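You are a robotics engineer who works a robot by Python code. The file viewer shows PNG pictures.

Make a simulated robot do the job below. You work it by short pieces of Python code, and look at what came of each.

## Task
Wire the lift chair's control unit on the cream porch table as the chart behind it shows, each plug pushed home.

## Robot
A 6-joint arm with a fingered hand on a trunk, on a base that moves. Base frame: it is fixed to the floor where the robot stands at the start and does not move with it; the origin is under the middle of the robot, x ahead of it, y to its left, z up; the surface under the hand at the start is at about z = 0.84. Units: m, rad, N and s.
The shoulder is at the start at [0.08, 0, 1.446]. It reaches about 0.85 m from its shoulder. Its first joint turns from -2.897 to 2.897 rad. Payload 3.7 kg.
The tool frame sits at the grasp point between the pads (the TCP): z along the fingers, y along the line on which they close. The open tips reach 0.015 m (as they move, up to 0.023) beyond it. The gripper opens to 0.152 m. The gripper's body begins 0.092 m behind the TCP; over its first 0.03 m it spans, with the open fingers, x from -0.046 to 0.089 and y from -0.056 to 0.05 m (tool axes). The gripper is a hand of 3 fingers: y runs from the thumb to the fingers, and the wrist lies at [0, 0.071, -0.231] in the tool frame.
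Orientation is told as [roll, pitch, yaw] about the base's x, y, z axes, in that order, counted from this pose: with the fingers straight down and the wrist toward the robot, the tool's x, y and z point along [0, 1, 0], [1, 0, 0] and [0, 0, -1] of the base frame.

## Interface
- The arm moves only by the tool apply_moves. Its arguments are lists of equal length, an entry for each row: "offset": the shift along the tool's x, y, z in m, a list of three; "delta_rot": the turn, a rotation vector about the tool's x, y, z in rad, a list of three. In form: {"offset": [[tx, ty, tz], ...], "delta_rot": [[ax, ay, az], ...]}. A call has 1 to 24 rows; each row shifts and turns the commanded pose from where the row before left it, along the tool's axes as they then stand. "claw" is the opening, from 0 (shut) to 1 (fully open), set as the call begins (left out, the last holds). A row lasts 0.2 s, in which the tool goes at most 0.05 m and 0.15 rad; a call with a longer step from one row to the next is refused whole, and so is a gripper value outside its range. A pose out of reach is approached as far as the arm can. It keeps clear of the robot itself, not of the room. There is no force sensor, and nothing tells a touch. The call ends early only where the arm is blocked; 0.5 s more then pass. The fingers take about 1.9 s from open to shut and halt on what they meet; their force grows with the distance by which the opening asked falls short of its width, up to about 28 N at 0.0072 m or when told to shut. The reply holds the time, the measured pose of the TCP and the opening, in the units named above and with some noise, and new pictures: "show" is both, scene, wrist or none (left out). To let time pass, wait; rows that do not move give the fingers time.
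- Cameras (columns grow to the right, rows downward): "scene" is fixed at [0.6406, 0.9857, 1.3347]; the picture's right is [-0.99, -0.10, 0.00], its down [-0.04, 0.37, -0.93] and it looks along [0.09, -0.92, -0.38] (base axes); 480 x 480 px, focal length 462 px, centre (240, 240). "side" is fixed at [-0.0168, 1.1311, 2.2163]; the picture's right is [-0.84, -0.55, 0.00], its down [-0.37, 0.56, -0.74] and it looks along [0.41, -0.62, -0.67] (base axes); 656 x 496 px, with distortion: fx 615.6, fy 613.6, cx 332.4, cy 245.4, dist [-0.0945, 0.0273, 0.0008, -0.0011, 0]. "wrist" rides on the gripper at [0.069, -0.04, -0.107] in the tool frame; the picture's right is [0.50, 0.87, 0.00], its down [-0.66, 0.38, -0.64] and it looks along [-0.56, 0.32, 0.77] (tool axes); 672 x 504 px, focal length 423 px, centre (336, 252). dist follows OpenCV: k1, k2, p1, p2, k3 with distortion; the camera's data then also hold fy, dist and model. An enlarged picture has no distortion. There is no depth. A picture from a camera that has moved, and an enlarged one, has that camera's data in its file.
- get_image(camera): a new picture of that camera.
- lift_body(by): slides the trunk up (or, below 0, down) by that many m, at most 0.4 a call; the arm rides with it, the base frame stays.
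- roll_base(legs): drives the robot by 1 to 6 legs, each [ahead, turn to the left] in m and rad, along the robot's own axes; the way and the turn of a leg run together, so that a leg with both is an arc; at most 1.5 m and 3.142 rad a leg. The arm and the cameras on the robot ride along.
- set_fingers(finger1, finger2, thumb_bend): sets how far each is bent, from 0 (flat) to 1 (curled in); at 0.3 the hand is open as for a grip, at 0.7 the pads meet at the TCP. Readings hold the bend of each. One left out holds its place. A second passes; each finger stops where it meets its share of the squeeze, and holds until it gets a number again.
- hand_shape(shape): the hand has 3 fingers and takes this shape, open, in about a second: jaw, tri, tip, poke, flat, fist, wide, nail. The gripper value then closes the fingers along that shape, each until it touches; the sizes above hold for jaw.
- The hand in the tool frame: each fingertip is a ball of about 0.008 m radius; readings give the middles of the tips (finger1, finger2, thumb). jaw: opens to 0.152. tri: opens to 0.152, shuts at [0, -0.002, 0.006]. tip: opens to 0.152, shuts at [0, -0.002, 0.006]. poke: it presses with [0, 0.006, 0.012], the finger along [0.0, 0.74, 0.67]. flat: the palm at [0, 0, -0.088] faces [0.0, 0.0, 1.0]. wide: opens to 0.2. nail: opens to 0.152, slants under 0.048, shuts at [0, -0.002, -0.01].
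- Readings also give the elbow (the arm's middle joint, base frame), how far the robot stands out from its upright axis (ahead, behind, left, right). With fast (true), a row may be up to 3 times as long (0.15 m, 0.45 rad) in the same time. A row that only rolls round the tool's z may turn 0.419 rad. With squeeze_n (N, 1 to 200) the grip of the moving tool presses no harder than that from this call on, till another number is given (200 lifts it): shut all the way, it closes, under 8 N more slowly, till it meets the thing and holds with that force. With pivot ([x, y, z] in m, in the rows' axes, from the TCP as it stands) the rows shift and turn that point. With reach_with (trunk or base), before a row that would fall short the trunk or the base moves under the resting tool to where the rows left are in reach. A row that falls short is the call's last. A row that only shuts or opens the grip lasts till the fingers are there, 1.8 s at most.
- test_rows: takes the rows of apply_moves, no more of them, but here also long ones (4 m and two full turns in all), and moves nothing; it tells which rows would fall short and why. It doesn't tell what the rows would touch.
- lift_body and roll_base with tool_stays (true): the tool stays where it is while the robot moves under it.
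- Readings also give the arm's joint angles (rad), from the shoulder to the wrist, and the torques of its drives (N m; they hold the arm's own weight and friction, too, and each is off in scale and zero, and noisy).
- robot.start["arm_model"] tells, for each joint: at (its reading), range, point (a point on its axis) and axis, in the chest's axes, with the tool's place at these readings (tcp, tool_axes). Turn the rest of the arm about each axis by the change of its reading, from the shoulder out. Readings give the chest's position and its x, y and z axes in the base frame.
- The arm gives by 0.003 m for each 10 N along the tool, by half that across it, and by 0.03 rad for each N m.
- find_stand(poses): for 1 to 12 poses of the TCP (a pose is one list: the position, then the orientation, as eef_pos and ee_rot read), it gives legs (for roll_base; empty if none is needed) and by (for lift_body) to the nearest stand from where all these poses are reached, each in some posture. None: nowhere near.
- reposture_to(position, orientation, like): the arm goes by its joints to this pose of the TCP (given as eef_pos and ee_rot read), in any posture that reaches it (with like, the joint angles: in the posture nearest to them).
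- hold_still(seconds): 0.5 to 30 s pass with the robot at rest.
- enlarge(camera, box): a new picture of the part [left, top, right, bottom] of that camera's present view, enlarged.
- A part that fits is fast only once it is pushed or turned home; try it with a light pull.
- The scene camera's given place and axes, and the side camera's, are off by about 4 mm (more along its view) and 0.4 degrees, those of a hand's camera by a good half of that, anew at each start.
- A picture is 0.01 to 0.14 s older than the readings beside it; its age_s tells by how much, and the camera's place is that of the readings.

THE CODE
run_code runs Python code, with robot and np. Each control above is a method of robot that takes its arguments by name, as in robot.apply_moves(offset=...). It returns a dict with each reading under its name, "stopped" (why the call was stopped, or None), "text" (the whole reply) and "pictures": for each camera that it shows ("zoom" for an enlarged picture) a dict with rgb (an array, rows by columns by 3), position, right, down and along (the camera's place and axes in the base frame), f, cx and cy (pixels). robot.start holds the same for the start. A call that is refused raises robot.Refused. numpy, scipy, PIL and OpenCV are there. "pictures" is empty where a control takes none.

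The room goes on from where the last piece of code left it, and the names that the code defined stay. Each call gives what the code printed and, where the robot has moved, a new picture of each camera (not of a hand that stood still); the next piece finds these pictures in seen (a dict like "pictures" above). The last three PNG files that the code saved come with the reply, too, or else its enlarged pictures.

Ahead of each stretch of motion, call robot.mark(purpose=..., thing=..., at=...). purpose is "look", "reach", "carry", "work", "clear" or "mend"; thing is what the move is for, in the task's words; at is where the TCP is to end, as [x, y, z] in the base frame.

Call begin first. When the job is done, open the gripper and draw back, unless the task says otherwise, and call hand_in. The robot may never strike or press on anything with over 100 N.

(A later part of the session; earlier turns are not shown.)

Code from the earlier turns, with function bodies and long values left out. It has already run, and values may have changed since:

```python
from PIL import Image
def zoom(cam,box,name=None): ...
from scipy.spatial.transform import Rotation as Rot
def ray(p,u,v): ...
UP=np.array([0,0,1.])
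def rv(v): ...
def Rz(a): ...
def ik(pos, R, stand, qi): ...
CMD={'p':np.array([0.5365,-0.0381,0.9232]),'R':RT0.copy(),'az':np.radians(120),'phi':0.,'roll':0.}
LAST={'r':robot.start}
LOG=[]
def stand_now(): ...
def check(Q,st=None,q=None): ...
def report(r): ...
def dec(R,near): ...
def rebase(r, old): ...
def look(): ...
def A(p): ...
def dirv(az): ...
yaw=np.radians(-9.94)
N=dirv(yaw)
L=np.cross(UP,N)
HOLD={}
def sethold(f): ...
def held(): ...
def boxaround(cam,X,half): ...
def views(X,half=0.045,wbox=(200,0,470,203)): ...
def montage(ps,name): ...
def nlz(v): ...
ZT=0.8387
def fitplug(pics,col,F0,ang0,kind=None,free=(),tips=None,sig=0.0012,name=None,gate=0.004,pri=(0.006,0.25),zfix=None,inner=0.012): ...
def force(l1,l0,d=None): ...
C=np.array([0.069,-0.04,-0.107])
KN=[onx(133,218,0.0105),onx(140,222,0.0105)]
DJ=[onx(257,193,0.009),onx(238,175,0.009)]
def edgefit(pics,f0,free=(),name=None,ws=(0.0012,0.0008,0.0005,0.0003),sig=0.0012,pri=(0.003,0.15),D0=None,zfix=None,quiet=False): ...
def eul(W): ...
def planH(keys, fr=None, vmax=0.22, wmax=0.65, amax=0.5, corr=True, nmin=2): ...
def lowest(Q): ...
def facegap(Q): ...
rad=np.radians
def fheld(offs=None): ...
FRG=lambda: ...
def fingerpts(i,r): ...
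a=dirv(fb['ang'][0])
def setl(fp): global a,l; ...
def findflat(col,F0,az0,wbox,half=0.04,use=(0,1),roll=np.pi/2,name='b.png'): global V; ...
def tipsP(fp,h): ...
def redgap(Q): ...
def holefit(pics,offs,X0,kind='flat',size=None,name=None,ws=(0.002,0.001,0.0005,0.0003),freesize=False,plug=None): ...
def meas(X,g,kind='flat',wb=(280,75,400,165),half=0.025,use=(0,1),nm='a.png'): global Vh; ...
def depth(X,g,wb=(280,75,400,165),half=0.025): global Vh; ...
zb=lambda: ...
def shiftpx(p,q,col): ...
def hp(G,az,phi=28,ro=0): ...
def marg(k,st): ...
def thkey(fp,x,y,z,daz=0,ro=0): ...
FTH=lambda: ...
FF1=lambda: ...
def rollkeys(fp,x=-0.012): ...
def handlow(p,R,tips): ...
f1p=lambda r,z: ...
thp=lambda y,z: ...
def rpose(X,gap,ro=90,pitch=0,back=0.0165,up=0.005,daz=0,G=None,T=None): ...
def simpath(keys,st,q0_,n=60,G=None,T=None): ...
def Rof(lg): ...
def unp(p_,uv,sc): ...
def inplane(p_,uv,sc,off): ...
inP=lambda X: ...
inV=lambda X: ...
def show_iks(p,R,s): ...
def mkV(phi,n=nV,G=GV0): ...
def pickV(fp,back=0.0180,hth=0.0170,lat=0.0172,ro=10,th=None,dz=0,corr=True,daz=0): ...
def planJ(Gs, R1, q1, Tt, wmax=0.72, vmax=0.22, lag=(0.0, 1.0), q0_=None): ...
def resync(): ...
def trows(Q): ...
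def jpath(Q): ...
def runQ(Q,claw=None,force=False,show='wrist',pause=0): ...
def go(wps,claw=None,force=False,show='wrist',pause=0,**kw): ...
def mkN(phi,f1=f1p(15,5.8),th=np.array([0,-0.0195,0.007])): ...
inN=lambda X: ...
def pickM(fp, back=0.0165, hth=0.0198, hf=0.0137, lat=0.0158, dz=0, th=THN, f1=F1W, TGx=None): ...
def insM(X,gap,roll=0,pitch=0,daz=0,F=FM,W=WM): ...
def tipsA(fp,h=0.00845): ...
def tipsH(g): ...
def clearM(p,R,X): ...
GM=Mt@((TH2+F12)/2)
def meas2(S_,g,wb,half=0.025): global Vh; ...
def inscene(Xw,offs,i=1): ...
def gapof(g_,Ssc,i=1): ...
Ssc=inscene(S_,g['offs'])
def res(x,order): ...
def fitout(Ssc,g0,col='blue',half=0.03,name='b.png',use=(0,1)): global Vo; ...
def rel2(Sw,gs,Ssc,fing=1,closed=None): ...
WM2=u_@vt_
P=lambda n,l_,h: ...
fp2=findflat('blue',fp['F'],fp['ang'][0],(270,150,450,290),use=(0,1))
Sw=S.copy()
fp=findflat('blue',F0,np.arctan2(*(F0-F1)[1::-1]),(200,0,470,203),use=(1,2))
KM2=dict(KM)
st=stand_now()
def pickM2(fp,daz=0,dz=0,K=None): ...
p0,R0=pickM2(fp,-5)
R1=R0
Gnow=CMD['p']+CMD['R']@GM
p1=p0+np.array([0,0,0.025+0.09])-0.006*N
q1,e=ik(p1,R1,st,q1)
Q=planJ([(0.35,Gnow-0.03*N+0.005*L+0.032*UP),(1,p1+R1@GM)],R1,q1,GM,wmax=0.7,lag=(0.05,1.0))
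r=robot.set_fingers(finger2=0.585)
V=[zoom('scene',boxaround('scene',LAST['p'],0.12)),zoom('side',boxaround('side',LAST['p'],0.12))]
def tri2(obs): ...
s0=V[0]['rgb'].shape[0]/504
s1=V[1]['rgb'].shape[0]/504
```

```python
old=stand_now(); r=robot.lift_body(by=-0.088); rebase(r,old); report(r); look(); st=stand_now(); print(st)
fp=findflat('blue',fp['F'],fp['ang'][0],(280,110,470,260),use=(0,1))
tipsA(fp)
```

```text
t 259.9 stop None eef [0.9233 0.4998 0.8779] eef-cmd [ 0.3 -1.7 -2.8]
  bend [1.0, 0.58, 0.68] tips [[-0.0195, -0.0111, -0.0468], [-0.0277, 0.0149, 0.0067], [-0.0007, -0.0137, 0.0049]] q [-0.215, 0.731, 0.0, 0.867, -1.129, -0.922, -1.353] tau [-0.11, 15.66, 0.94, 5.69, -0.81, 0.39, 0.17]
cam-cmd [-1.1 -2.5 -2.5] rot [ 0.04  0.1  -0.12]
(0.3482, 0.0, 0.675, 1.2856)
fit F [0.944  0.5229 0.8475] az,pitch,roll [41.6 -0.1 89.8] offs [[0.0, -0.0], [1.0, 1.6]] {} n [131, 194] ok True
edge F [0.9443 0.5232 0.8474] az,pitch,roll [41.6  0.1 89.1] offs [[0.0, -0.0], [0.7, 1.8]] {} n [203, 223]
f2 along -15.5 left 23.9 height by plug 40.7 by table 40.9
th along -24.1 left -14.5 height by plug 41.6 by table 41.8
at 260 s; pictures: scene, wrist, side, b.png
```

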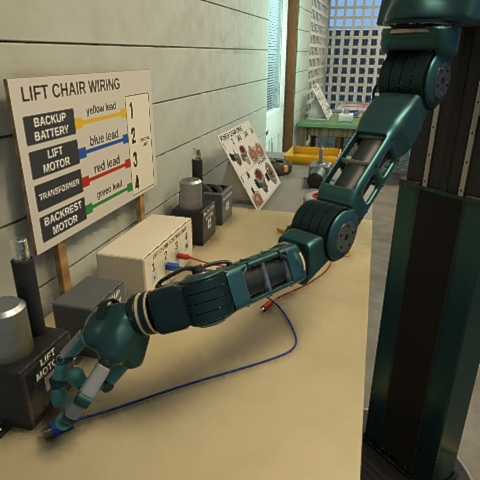

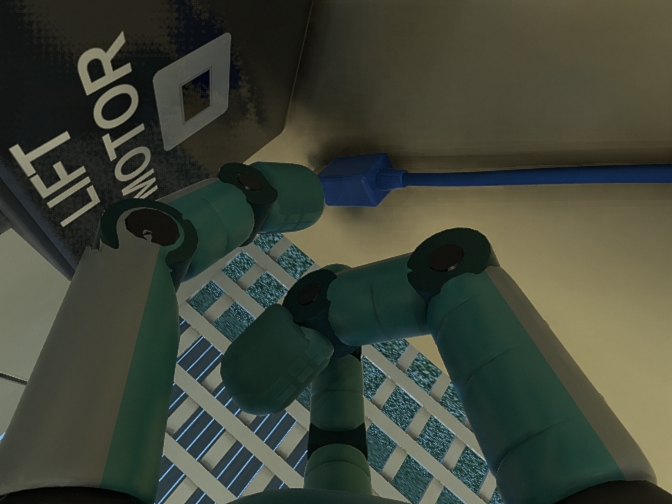

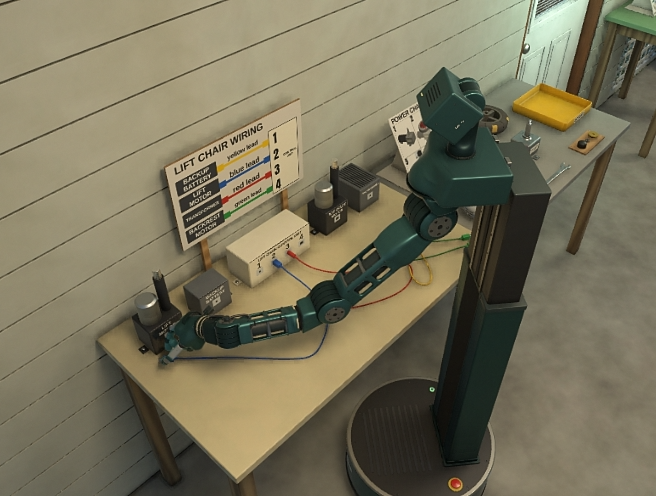

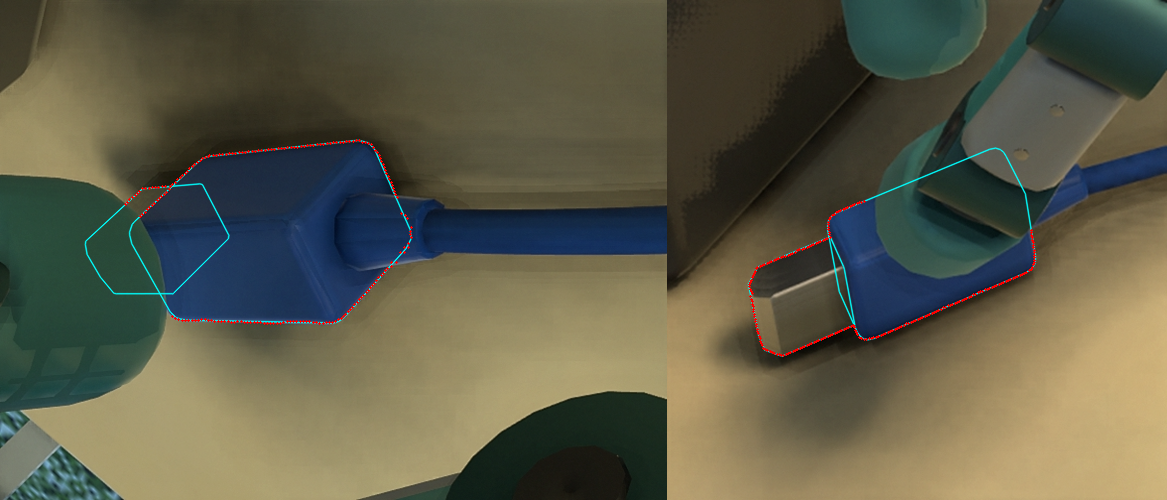

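```python
setl(fp)
def pads(R,p,fp,h=0.00845):
    a_=dirv(fp['ang'][0]); l_=np.cross(UP,a_)
    for nm,t in (('th now',[0,-14.3,5.4]),('th shut',[0,-18.3,7.2]),('f2 r30',[-26,15,6.2]),('f2 r22',[-19,11,6.2]),('f2 r12',[-10.4,6,6.2])):
        X=p+R@np.array(t)/1000-fp['F']; print(nm,'%.1f %.1f %.1f'%(X@a_*1000,X@l_*1000,(X[2]+h)*1000))
pads(LAST['R'],LAST['p'],fp)
print('last pick'); lg=[x for x in LOG if abs(x['t']-244.0)<0.1][0]; pads(Rof(lg),np.array([0.8186,0.4501,0.8557]),fp2)
print('the one before'); lg=[x for x in LOG if abs(x['t']-211.6)<0.1][0]; print(np.degrees(Rot.from_matrix(Rof(lg)).as_euler('ZYX')),np.degrees(Rot.from_matrix(Rof(LOG[-1])).as_euler('ZYX')))
for t in ([0,-14.3,5.4],[0,-18.3,7.2],[-26,15,6.2],[-19,11,6.2],[-10.4,6,6.2]): print(((np.array(lg['eef_pos'])+Rof(lg)@np.array(t)/1000)[2]-ZT)*1000)
```

```text
th now -24.1 -15.5 41.1
th shut -21.4 -19.0 41.4
f2 r30 -17.0 23.1 40.2
f2 r22 -20.3 15.9 38.7
f2 r12 -24.2 6.9 36.7
last pick
th now -20.2 -16.7 18.7
th shut -17.3 -19.9 19.2
f2 r30 -16.7 22.2 15.6
f2 r22 -19.3 14.6 14.4
f2 r12 -22.4 5.3 13.1
the one before
[-102.3408   25.6503 -148.9228] [ -99.1921   28.0148 -151.354 ]
19.084951645635726
19.55652088133142
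16.08814306603157
14.919291971941417
13.523159780762795
at 260 s; pictures: none, as the robot has not moved
```

```python
def fixpose(fp,al_th,lat_th,h_f,droll=0,dyaw=0,th=(0,-14.3,5.4),f=(-10.4,6,6.2),h=0.00845):
    # wanted real pose from the measured one, and the command that gives it
    a_=dirv(fp['ang'][0]); l_=np.cross(UP,a_); dR=Rz(rad(dyaw))@rv(a_*rad(droll)); R=dR@LAST['R']
    p=fp['F']+(al_th*a_+lat_th*l_)/1000-R@np.array(th)/1000; p[2]=fp['F'][2]-h+h_f/1000-(R@np.array(f))[2]/1000
    Rc=dR@CMD['R']; pc=CMD['p']+(p-LAST['p']); return p,R,(pc,)+tuple(dec(Rc,CMD['az']))
for dy in (0,-3):
    p,R,wp=fixpose(fp,-19,-17.3,12.5,droll=4,dyaw=dy); pads(R,p,fp); print(clearM(p,R,Sw))
```

```text
th now -19.0 -17.3 15.3
th shut -16.3 -20.8 15.3
f2 r30 -12.0 21.2 17.1
f2 r22 -15.2 14.1 15.0
f2 r12 -19.2 5.4 12.5
knuckle/palm 51.5 cam 64.0 wrist 114.2 hand-face 8.5
th now -19.0 -17.3 15.3
th shut -16.5 -20.9 15.3
f2 r30 -10.0 20.8 17.1
f2 r22 -13.6 13.9 15.0
f2 r12 -18.0 5.3 12.5
knuckle/palm 51.5 cam 64.0 wrist 114.2 hand-face 9.6
at 260 s; pictures: none, as the robot has not moved
```

```python
p,R,wp=fixpose(fp,-19,-17.3,12.8,droll=4,dyaw=-1)
mid=(wp[0]+0.012*UP,)+wp[1:]
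robot.mark(purpose='reach',thing='blue lead plug for the lift motor',at=p.round(4).tolist())
r=go([mid,wp],vmax=0.06)
fp2=findflat('blue',fp['F'],fp['ang'][0],(270,150,450,290),use=(0,1))
pads(LAST['R'],LAST['p'],fp2); tipsA(fp2)
```

```text
t 260.8 stop None eef [0.9272 0.5025 0.8536] cam-cmd [ 0.2 -1.6 -2.7] mm rot [0.03 0.24 0.1 ] deg eef-cmd [-0.8 -1.3 -2.4]
  bend [1.0, 0.58, 0.68] tips [[-0.0195, -0.0111, -0.0468], [-0.0277, 0.0149, 0.0067], [-0.0007, -0.0137, 0.0049]] q [-0.194, 0.778, 0.0, 0.698, -1.155, -0.86, -1.204] tau [-1.21, 17.23, 1.51, 5.51, -0.8, 0.18, 0.26]
fit F [0.944  0.5247 0.8479] az,pitch,roll [42.9 -0.8 90.2] offs [[0.0, -0.0], [-1.2, 2.5]] {} n [153, 119] ok True
edge F [0.9443 0.5238 0.8487] az,pitch,roll [42.   0.  90.1] offs [[0.0, -0.0], [-0.1, 0.5]] {} n [176, 133]
th now -17.8 -17.8 14.1
th shut -15.2 -21.4 14.1
f2 r30 -10.0 20.5 16.0
f2 r22 -13.4 13.5 13.9
f2 r12 -17.5 4.8 11.4
f2 along -8.4 left 21.3 height by plug 16.5 by table 18.0
th along -17.8 left -16.9 height by plug 14.6 by table 16.2
at 261 s; pictures: scene, wrist, side, b.png
```

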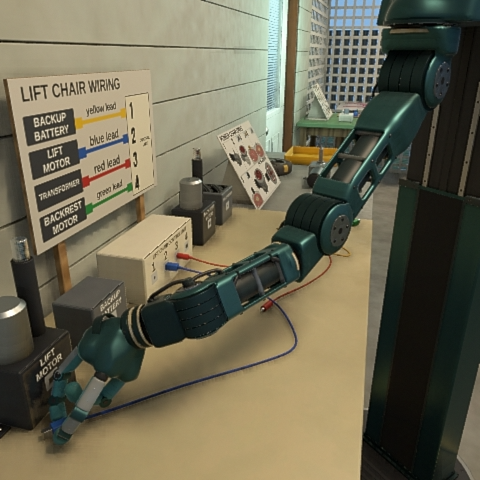

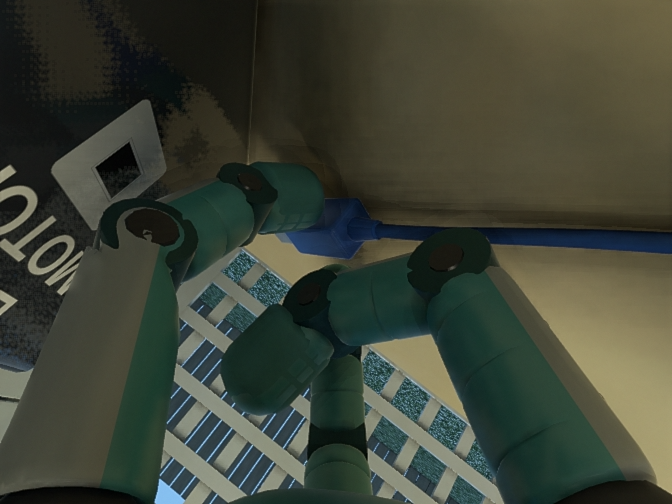

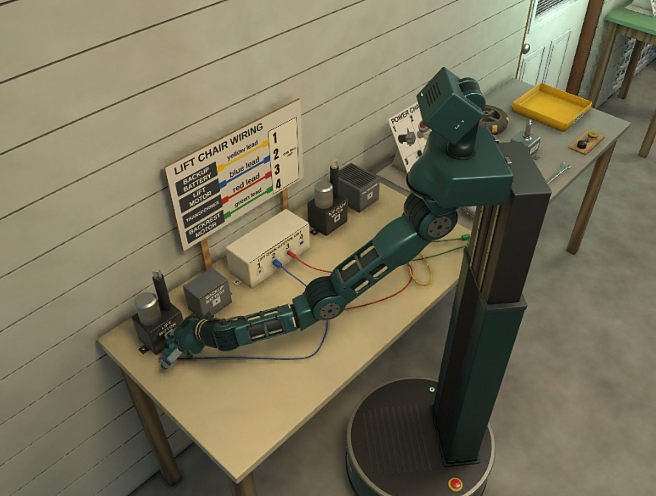

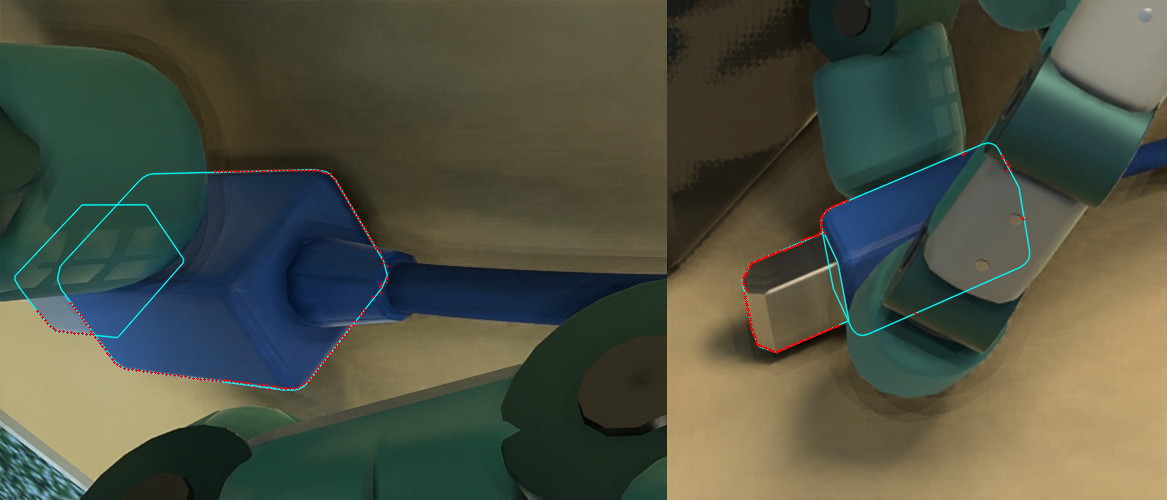

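```python
r=robot.set_fingers(finger2=0.72); report(r); look(); force(LOG[-1],LOG[-2])
V=views(fp['F']-0.012*a,half=0.04,wbox=(270,150,450,290))
Fg=LAST['p']+LAST['R']@np.array([-0.0142,-0.0057,0.0205]); Wg=LAST['R']@WM2; print(Fg,np.degrees(eul(Wg)))
f=fitplug(V,'blue',Fg,eul(Wg),pri=(0.006,np.array([0.2,0.15,0.2])),gate=0.005,inner=0.006)
g=edgefit(V,f,name='b.png'); tipsH(g)
```

```text
t 262.1 stop None eef [0.9266 0.5041 0.8546] eef-cmd [-1.4  0.3 -1.4]
  bend [1.0, 0.67, 0.35] tips [[-0.0195, -0.0111, -0.0468], [-0.0118, 0.0073, 0.0075], [-0.0003, -0.0166, 0.0075]] q [-0.195, 0.778, 0.0, 0.702, -1.154, -0.86, -1.206] tau [0.11, 15.13, 0.92, 4.89, -0.59, -0.06, 0.0]
cam-cmd [ 0.6 -1.7 -3.1] rot [0.12 0.16 0.08]
dtau [ 1.32 -2.1  -0.62  0.21 -0.24 -0.26] per N along n [ 0.533  0.22   0.11  -0.131 -0.053 -0.   ] F(n,l,z) [ 1.4 -0.3 -3.2] n only -0.0
[0.9462 0.5194 0.8461] [57.715   2.7185 88.7397]
fit F [0.9454 0.5193 0.8487] az,pitch,roll [52.3  0.6 86.9] offs [[-0.0, -0.0], [0.6, -0.7], [0.2, 0.1]] {} n [173, 102, 95] ok True
edge F [0.9459 0.5208 0.8477] az,pitch,roll [52.5 -0.1 86.7] offs [[-0.0, 0.0], [-0.3, 0.8], [-1.0, 1.1]] {} n [138, 143, 152]
f2 [-13.2   3.4 -12. ] over table 11.7
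th [-17.3   4.7  14.1] over table 14.5
at 262 s; pictures: scene, wrist, side, b.png
```

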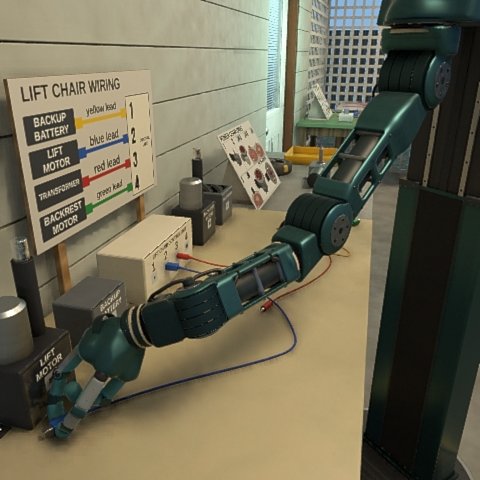

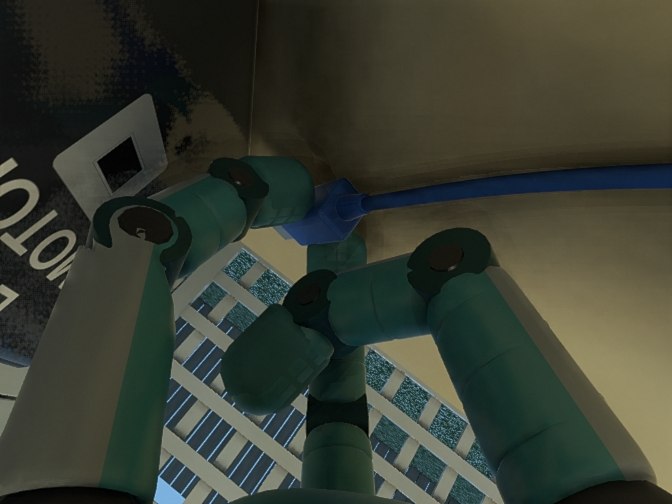

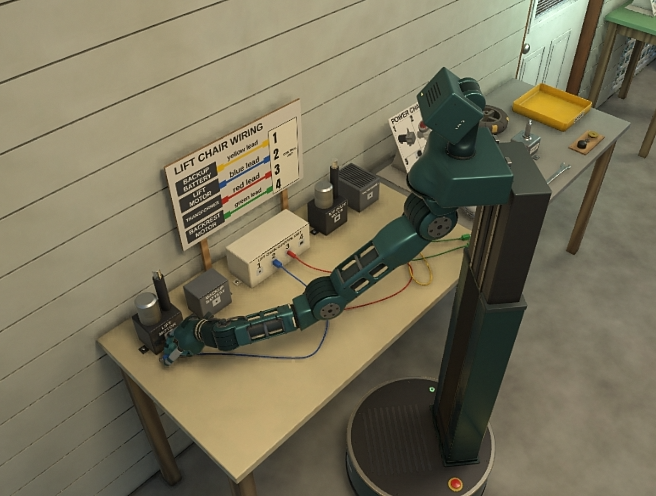

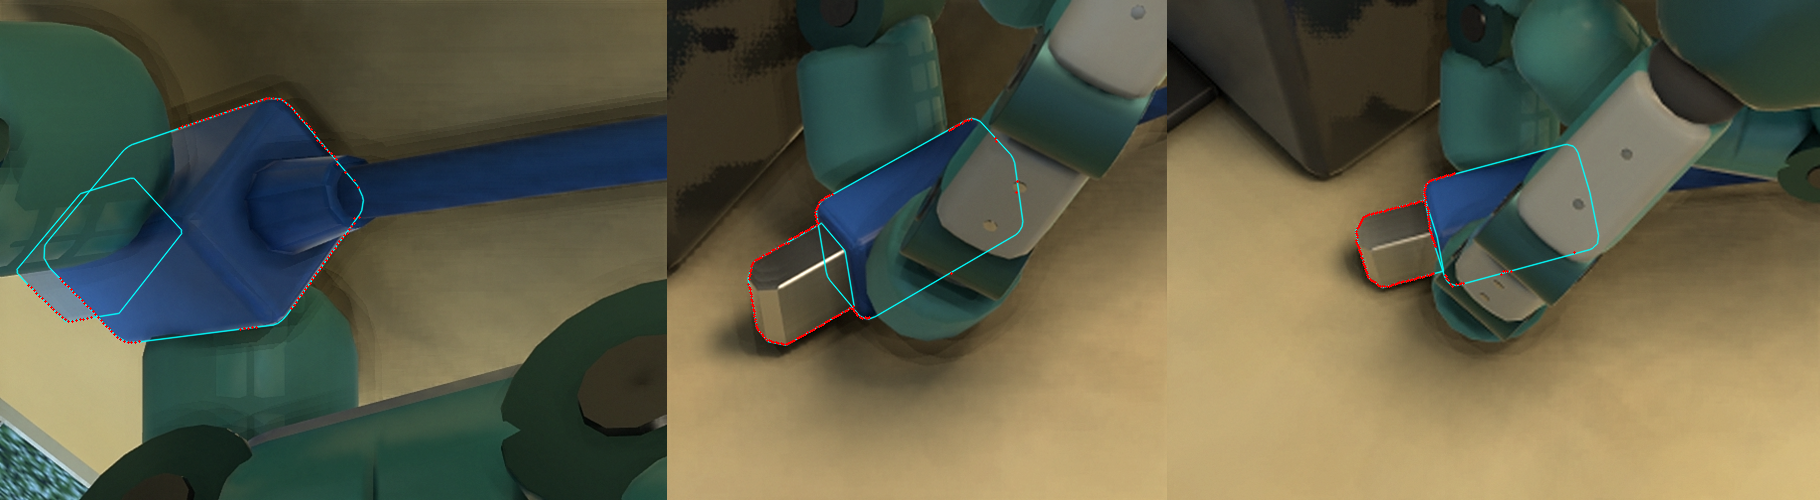

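```python
sethold(g); print(HOLD['F'],np.degrees(Rot.from_matrix(WM2.T@HOLD['W']).as_rotvec()))
for ro in (175,177):
  for pi_ in (-3,-5,-7):
    p,R=insM(Sw,-0.005,roll=ro,pitch=pi_,F=HOLD['F'],W=HOLD['W'])
    print(ro,pi_,clearM(p,R,Sw),show_iks(p,R,st)[:1])
```

```text
[-0.0161 -0.0055  0.0197] [-2.122  -5.072  -2.9983]
175 -3 knuckle/palm 8.4 cam -0.3 wrist 120.6 hand-face 35.8 [([-0.02, 0.5, 1.24, -0.23, -1.07, -0.22], 0.93)]
175 -5 knuckle/palm 10.6 cam 5.5 wrist 127.0 hand-face 36.9 [([-0.01, 0.51, 1.25, -0.19, -1.11, -0.23], 0.9)]
175 -7 knuckle/palm 12.8 cam 11.4 wrist 133.2 hand-face 37.9 [([-0.0, 0.53, 1.25, -0.16, -1.15, -0.24], 0.86)]
177 -3 knuckle/palm 6.6 cam -3.0 wrist 115.1 hand-face 35.9 [([-0.01, 0.49, 1.24, -0.21, -1.04, -0.21], 0.97)]
177 -5 knuckle/palm 8.7 cam 2.8 wrist 121.5 hand-face 37.1 [([-0.01, 0.5, 1.25, -0.18, -1.07, -0.22], 0.93)]
177 -7 knuckle/palm 10.9 cam 8.7 wrist 127.7 hand-face 38.2 [([-0.0, 0.51, 1.25, -0.14, -1.11, -0.23], 0.89)]
at 262 s; pictures: none, as the robot has not moved
```

```python
T0=g['tip'].copy(); an0=g['ang'].copy()
robot.mark(purpose='carry',thing='blue lead plug to the lift motor socket',at=insM(Sw,0.003,roll=177,pitch=-7,F=HOLD['F'],W=HOLD['W'])[0].round(4).tolist())
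Q=planH([(T0-0.012*N-0.004*L+0.04*UP,an0[0]-rad(10),rad(-2),an0[2]+rad(4))],corr=False,vmax=0.1); print((facegap(Q)*1000).round(0))
r=runQ(Q)
V=views(held()[0]-0.012*a,half=0.04,wbox=(260,150,440,290))
f=fitplug(V[1:],'blue',held()[0],held()[1],pri=(0.004,np.array([0.1,0.1,0.1])),gate=0.004,inner=0.006)
g=edgefit(V,fheld(g['offs']),ws=(0.002,0.0012,0.0006,0.0003),sig=0.003,name='b.png'); tipsH(g)
```

```text
[10. 16. 22. 24.]
t 263.3 stop None eef [0.9108 0.503  0.8934] cam-cmd [-0.  -3.2 -3. ] mm rot [0.15 0.18 0.04] deg eef-cmd [-1.  -2.  -0.9]
  bend [1.0, 0.67, 0.35] tips [[-0.0195, -0.0111, -0.0468], [-0.0118, 0.0073, 0.0075], [-0.0003, -0.0166, 0.0075]] q [-0.243, 0.812, 0.0, 0.827, -1.033, -1.145, -1.281] tau [-0.53, 16.96, 0.8, 5.32, -0.82, 0.34, 0.15]
fit F [0.932  0.5167 0.8849] az,pitch,roll [40.7 -2.5 88.9] offs [[0.0, -0.0], [-0.6, 0.5]] {} n [184, 234] ok True
edge F [0.9323 0.5179 0.8845] az,pitch,roll [43.  -0.7 88.7] offs [[-0.0, 0.0], [-0.6, 1.1], [-1.5, 1.2]] {} n [129, 162, 162]
f2 [-13.9   4.8 -11.9] over table 50.4
th [-18.2   5.2  14.2] over table 51.5
at 263 s; pictures: scene, wrist, side, b.png
```

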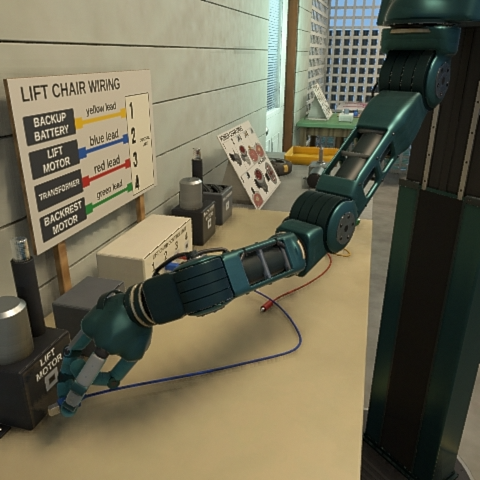

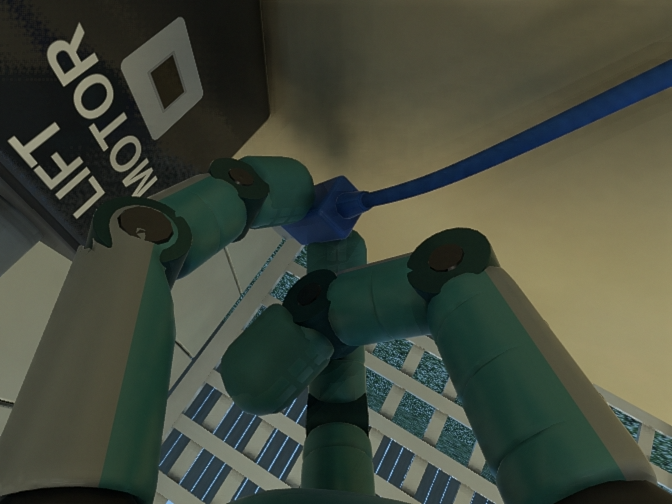

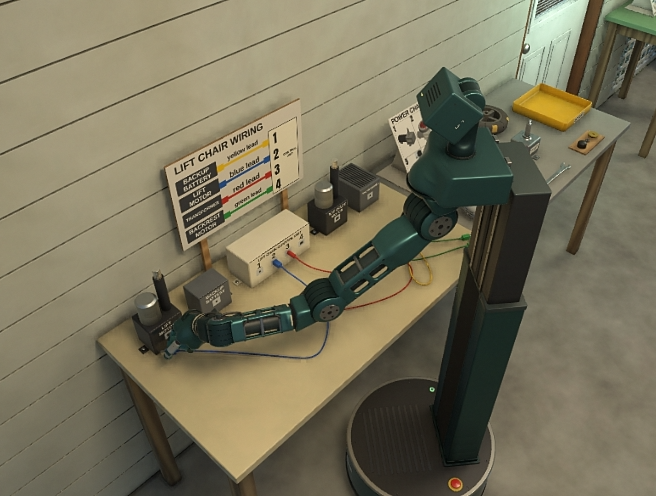

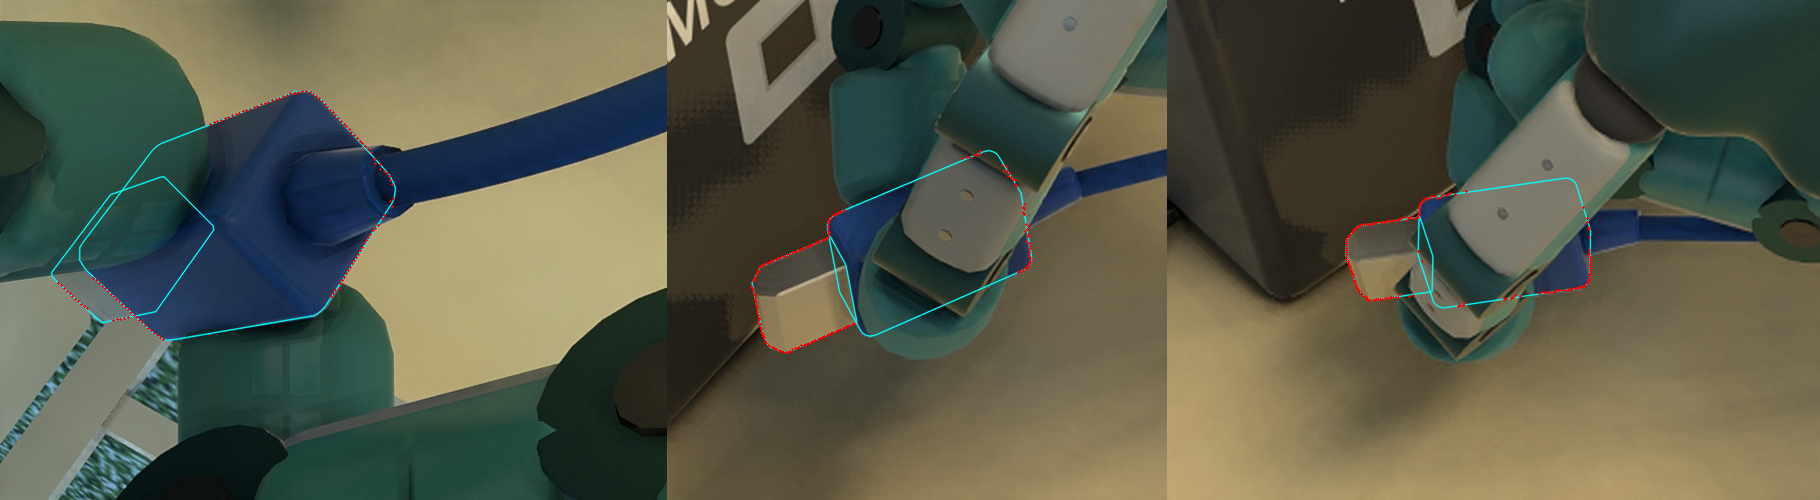

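```python
sethold(g); print(HOLD['F'],np.degrees(Rot.from_matrix(WM2.T@HOLD['W']).as_rotvec()))
Sw=np.array([0.9662,0.4663,0.8908])
for ro,pi_ in ((176,-7),(177,-8),(176,-8)):
    p,R=insM(Sw,-0.005,roll=ro,pitch=pi_,F=HOLD['F'],W=HOLD['W']); print(ro,pi_,clearM(p,R,Sw))
Xa=Sw-0.009*N+0.005*UP
keys=[(Sw-0.034*N+0.032*L+0.018*UP,rad(12),rad(-6),rad(135)),(Xa-0.012*N+0.005*L+0.006*UP,yaw+rad(1),rad(-7.5),rad(172)),(Xa,yaw,rad(-7.5),rad(176))]
Q=planH(keys,corr=False,wmax=0.52); print(len(Q),check(Q)); print((lowest(Q)*1000).round(0)); print((facegap(Q)*1000).round(0)); print(trows(Q)['text'][:30])
```

```text
[-0.0165 -0.0055  0.0207] [-4.4604 -4.5231 -1.7857]
176 -7 knuckle/palm 9.7 cam 7.9 wrist 124.8 hand-face 38.3
177 -8 knuckle/palm 10.0 cam 9.4 wrist 124.9 hand-face 39.0
176 -8 knuckle/palm 10.9 cam 10.8 wrist 127.8 hand-face 38.8
21 {'n': 21, 'margin': 0.468, 'err': 0.0, 'jump': 0.08, 'q': array([-0.01,  0.47,  1.33, -0.11, -1.15, -0.24])}
[91. 91. 91. 91. 90. 89. 87. 84. 81. 77. 73. 68. 62. 57. 51. 45. 39. 33.
 26. 19. 14.]
[24. 24. 25. 25. 27. 28. 30. 33. 36. 39. 43. 47. 50. 54. 58. 60. 63. 64.
 64. 59. 53.]
every row is in reach
fingerti
at 263 s; pictures: scene, wrist, side
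```

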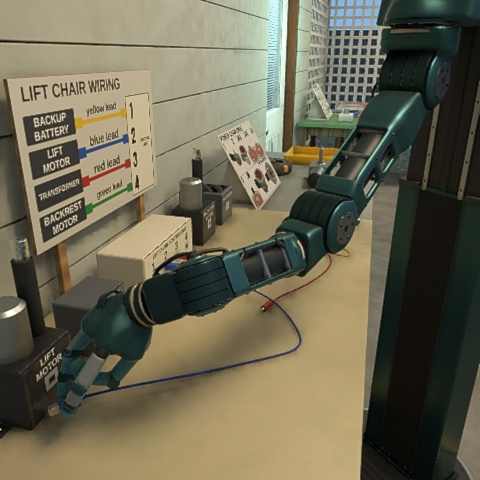

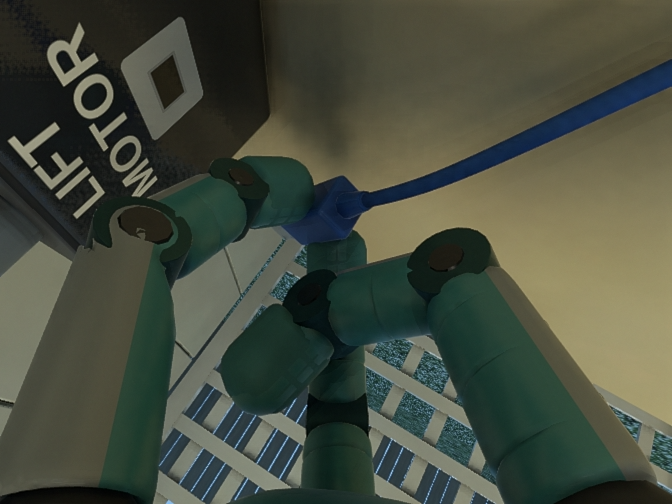

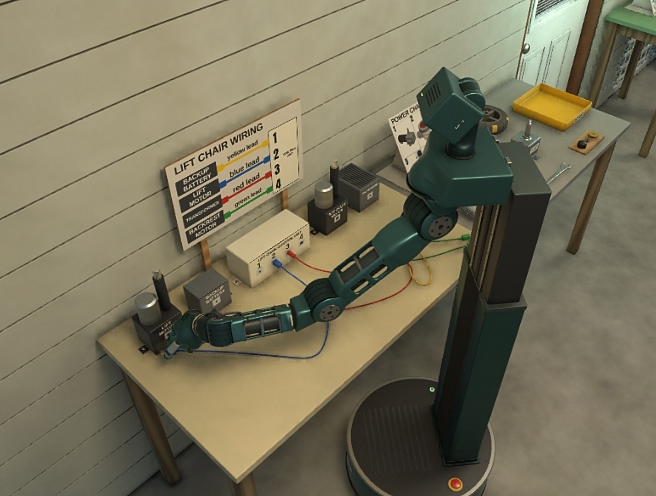

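```python
r=runQ(Q)
o=np.array([[0,0,0],[0.0,-0.0015,0],[-0.0008,-0.001,0]])
Vh=[zoom('wrist',(230,150,400,278)),zoom('scene',boxaround('scene',Sw-0.014*N,0.028)),zoom('side',boxaround('side',Sw-0.014*N,0.028))]
f=fitplug(Vh[1:],'blue',held()[0],held()[1],pri=(0.004,np.array([0.05,0.05,0.05])),gate=0.004,inner=0.006)
def offs_from(f,F,pics):
    o=np.zeros((len(pics),3))
    for i in range(1,len(pics)):
        p=A(pics[i]); Fo=f['F']-f['offs'][i-1][0]*A(pics[i])['right']-f['offs'][i-1][1]*A(pics[i])['down']; d=F-Fo; u=(Fo-p['position']); u/=np.linalg.norm(u); d=d-u*(d@p['along'])/(u@p['along']); o[i,:2]=d@p['right'],d@p['down']
    return o
g=edgefit(Vh,fheld(offs_from(f,held()[0],Vh)),ws=(0.0012,0.0006,0.0003),sig=0.003,name='b.png')
S=holefit(Vh,g['offs'],Sw,size=(0.00653,0.00457),plug=g,name='a.png'); print('hole - tip',nlz(S-g['tip']).round(2)); tipsH(g)
Image.fromarray(zoom('scene',boxaround('scene',LAST['p']+LAST['R']@C,0.04))['rgb']).save('c.png')
```

```text
t 268.0 stop None eef [0.9203 0.466  0.8997] cam-cmd [ 0.7 -1.9 -3.2] mm rot [0.1  0.23 0.08] deg eef-cmd [ 2.  -2.1 -3.7]
  bend [1.0, 0.67, 0.35] tips [[-0.0195, -0.0111, -0.0468], [-0.0112, 0.0078, 0.0084], [-0.0003, -0.0166, 0.0075]] q [-0.007, 0.464, 0.0, 1.337, -0.101, -1.145, -0.243] tau [-0.31, 13.29, 1.02, 6.7, -0.05, 0.72, 0.15]
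fit F [0.9438 0.4684 0.8906] az,pitch,roll [ -7.1  -8.6 175.1] offs [[-0.0, -0.0], [-0.3, 0.5]] {} n [251, 201] ok True
edge F [0.9441 0.4683 0.8939] az,pitch,roll [ -7.9  -7.5 175.5] offs [[0.0, -0.0], [-0.8, -2.5], [-1.2, -1.7]] {} n [119, 156, 135]
hole [0.9663 0.4663 0.8919] size [12.97  8.97] n [16, 56, 56]
hole - tip [ 9.3   1.44 -0.21]
f2 [-12.9   3.2 -12.7] over table 69.6
th [-17.3   4.3  13.7] over table 44.3
at 268 s; pictures: scene, wrist, side, b.png, a.png, c.png
```

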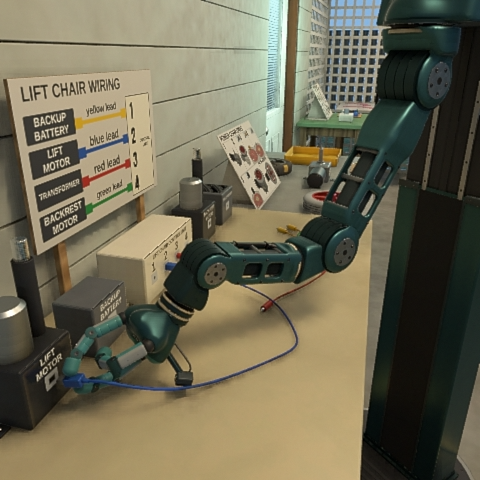

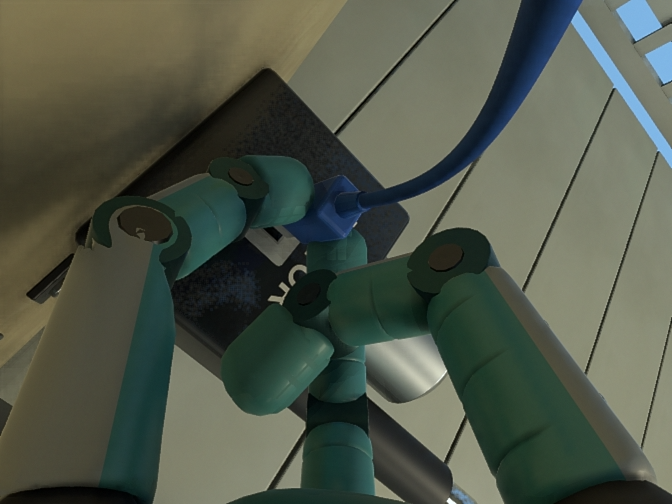

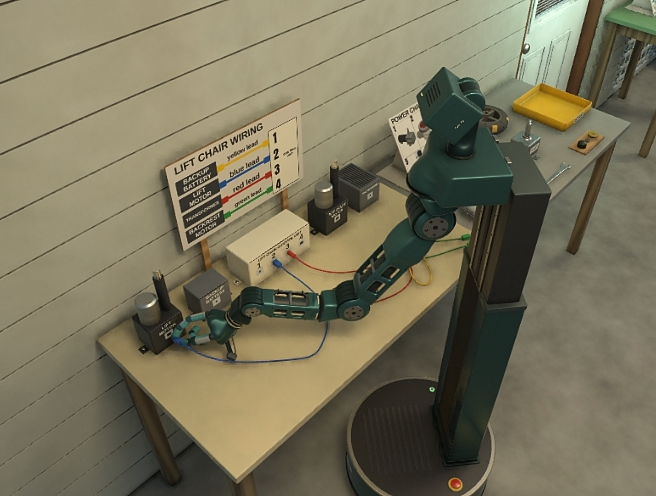

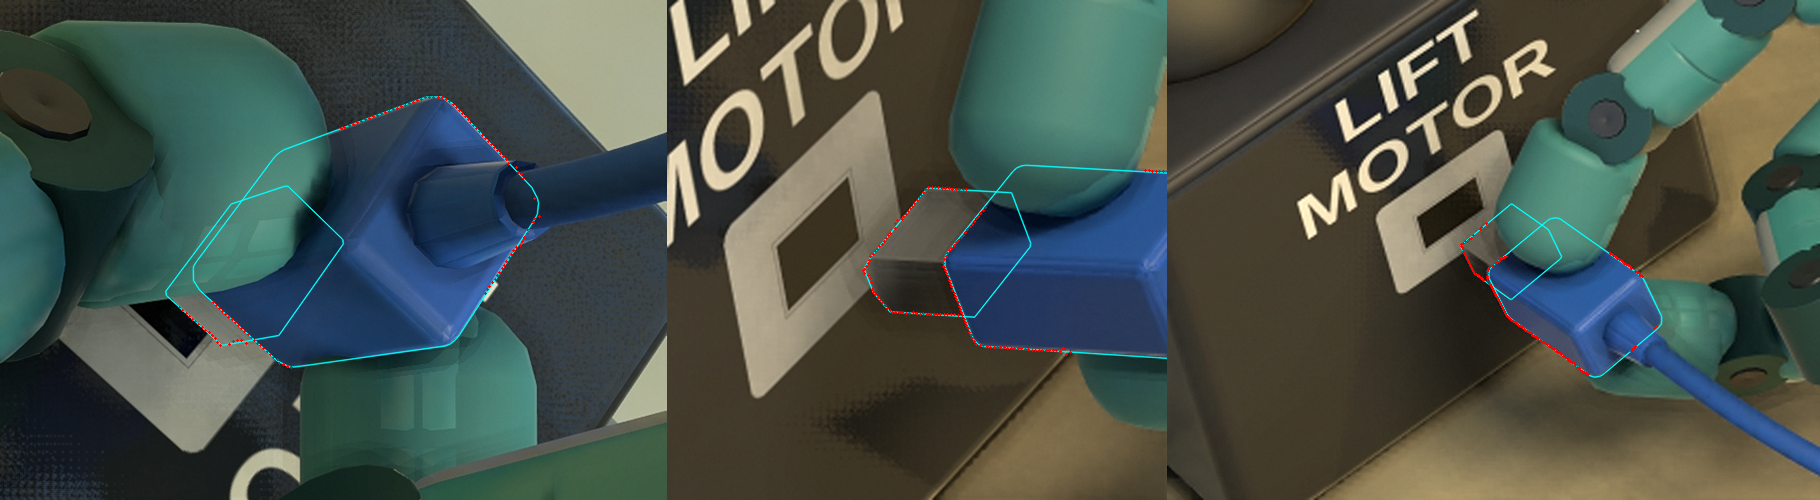

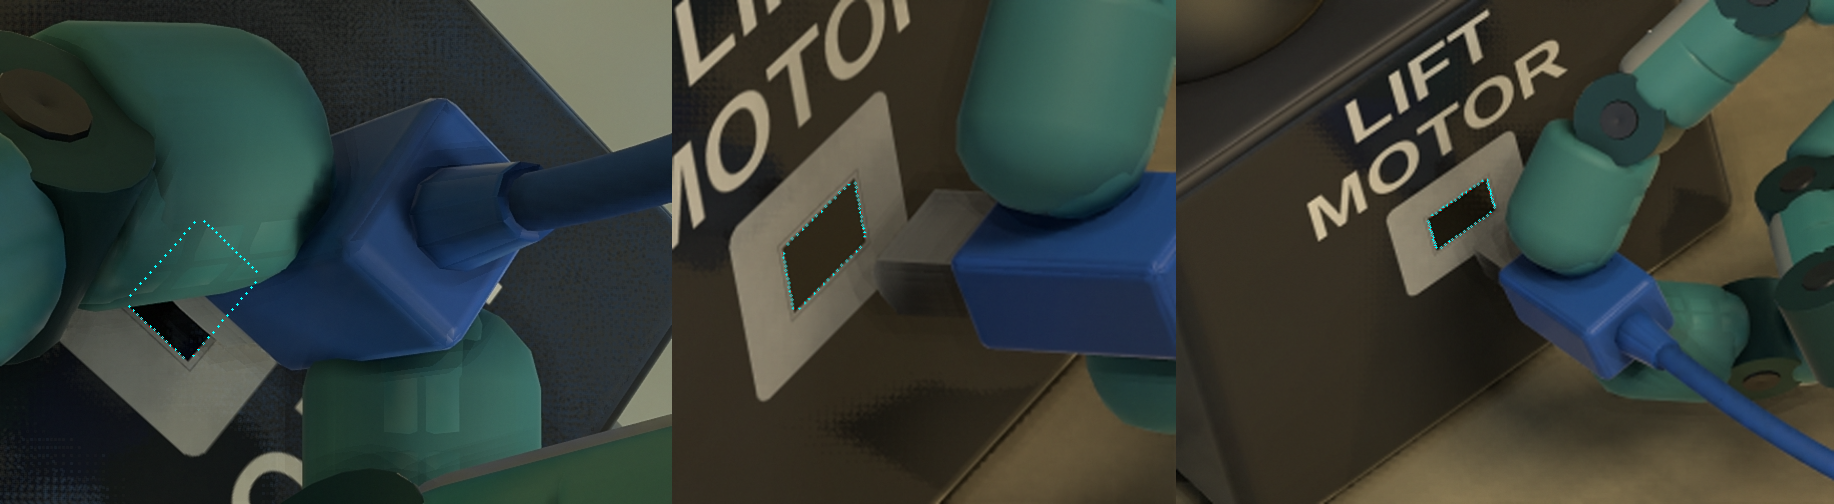

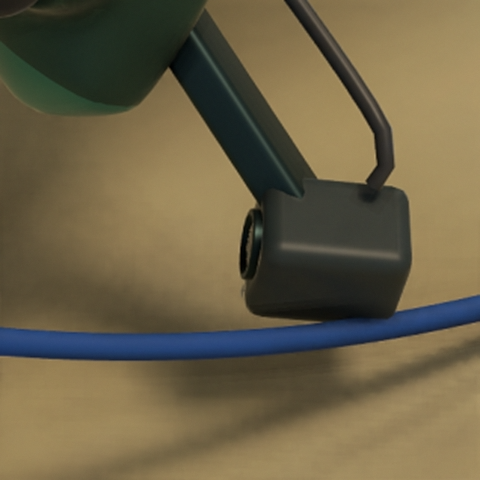

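```python
sethold(g); Sw=S.copy()
robot.mark(purpose='work',thing='blue lead plug into the lift motor socket',at=(CMD['p']+0.016*N).round(4).tolist())
Q=planH([(S-0.0018*N-0.0002*UP,yaw,rad(-7),rad(177))],corr=True,vmax=0.04,wmax=0.2); print(len(Q),lowest(Q))
r=runQ(Q); REF=LOG[-1]
def meas3(Sw,col='blue',kind='flat',wb=(230,150,400,278),use=(0,1,2),half=0.028):
    global Vh
    Vh=[zoom('wrist',wb),zoom('scene',boxaround('scene',Sw-0.014*N,half)),zoom('side',boxaround('side',Sw-0.014*N,half))]; P_=[Vh[i] for i in use]
    f=fitplug(P_[1:],col,held()[0],held()[1],pri=(0.004,np.array([0.05,0.05,0.05])),gate=0.004,inner=0.006)
    g=edgefit(P_,fheld(offs_from(f,held()[0],P_)),ws=(0.0012,0.0006,0.0003),sig=0.003,name='b.png')
    S=holefit(P_,g['offs'],Sw,kind=kind,size=(0.00653,0.00457) if kind=='flat' else (0.0033,0.0033),plug=g,name='a.png'); print('hole - tip',nlz(S-g['tip']).round(2)); tipsH(g); return g,S
g,S=meas3(Sw)
```

```text
2 [0.0124 0.0104]
t 268.9 stop None eef [0.9261 0.4671 0.8994] cam-cmd [-1.1 -3.  -3.1] mm rot [ 0.41  0.11 -0.05] deg eef-cmd [ 0.2 -2.4 -3.1]
  bend [1.0, 0.67, 0.35] tips [[-0.0195, -0.0111, -0.0468], [-0.0112, 0.0078, 0.0084], [-0.0003, -0.0166, 0.0075]] q [-0.016, 0.471, 0.0, 1.302, -0.127, -1.094, -0.18] tau [-0.49, 13.45, 1.32, 5.73, -0.23, 0.79, 0.18]
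fit F [0.9503 0.4697 0.8915] az,pitch,roll [ -8.6  -7.  177.6] offs [[0.0, -0.0], [-0.6, 0.4]] {} n [158, 193] ok True
edge F [0.9502 0.4678 0.8935] az,pitch,roll [-10.   -6.9 177.3] offs [[0.0, -0.0], [0.6, -2.8], [0.4, -2.0]] {} n [123, 174, 141]
hole [0.9655 0.4651 0.8914] size [12.94  9.07] n [13, 37, 29]
hole - tip [ 2.61  0.02 -0.56]
f2 [-13.    3.3 -12.6] over table 69.0
th [-17.5   4.4  13.7] over table 43.5
at 269 s; pictures: scene, wrist, side, b.png, a.png
```

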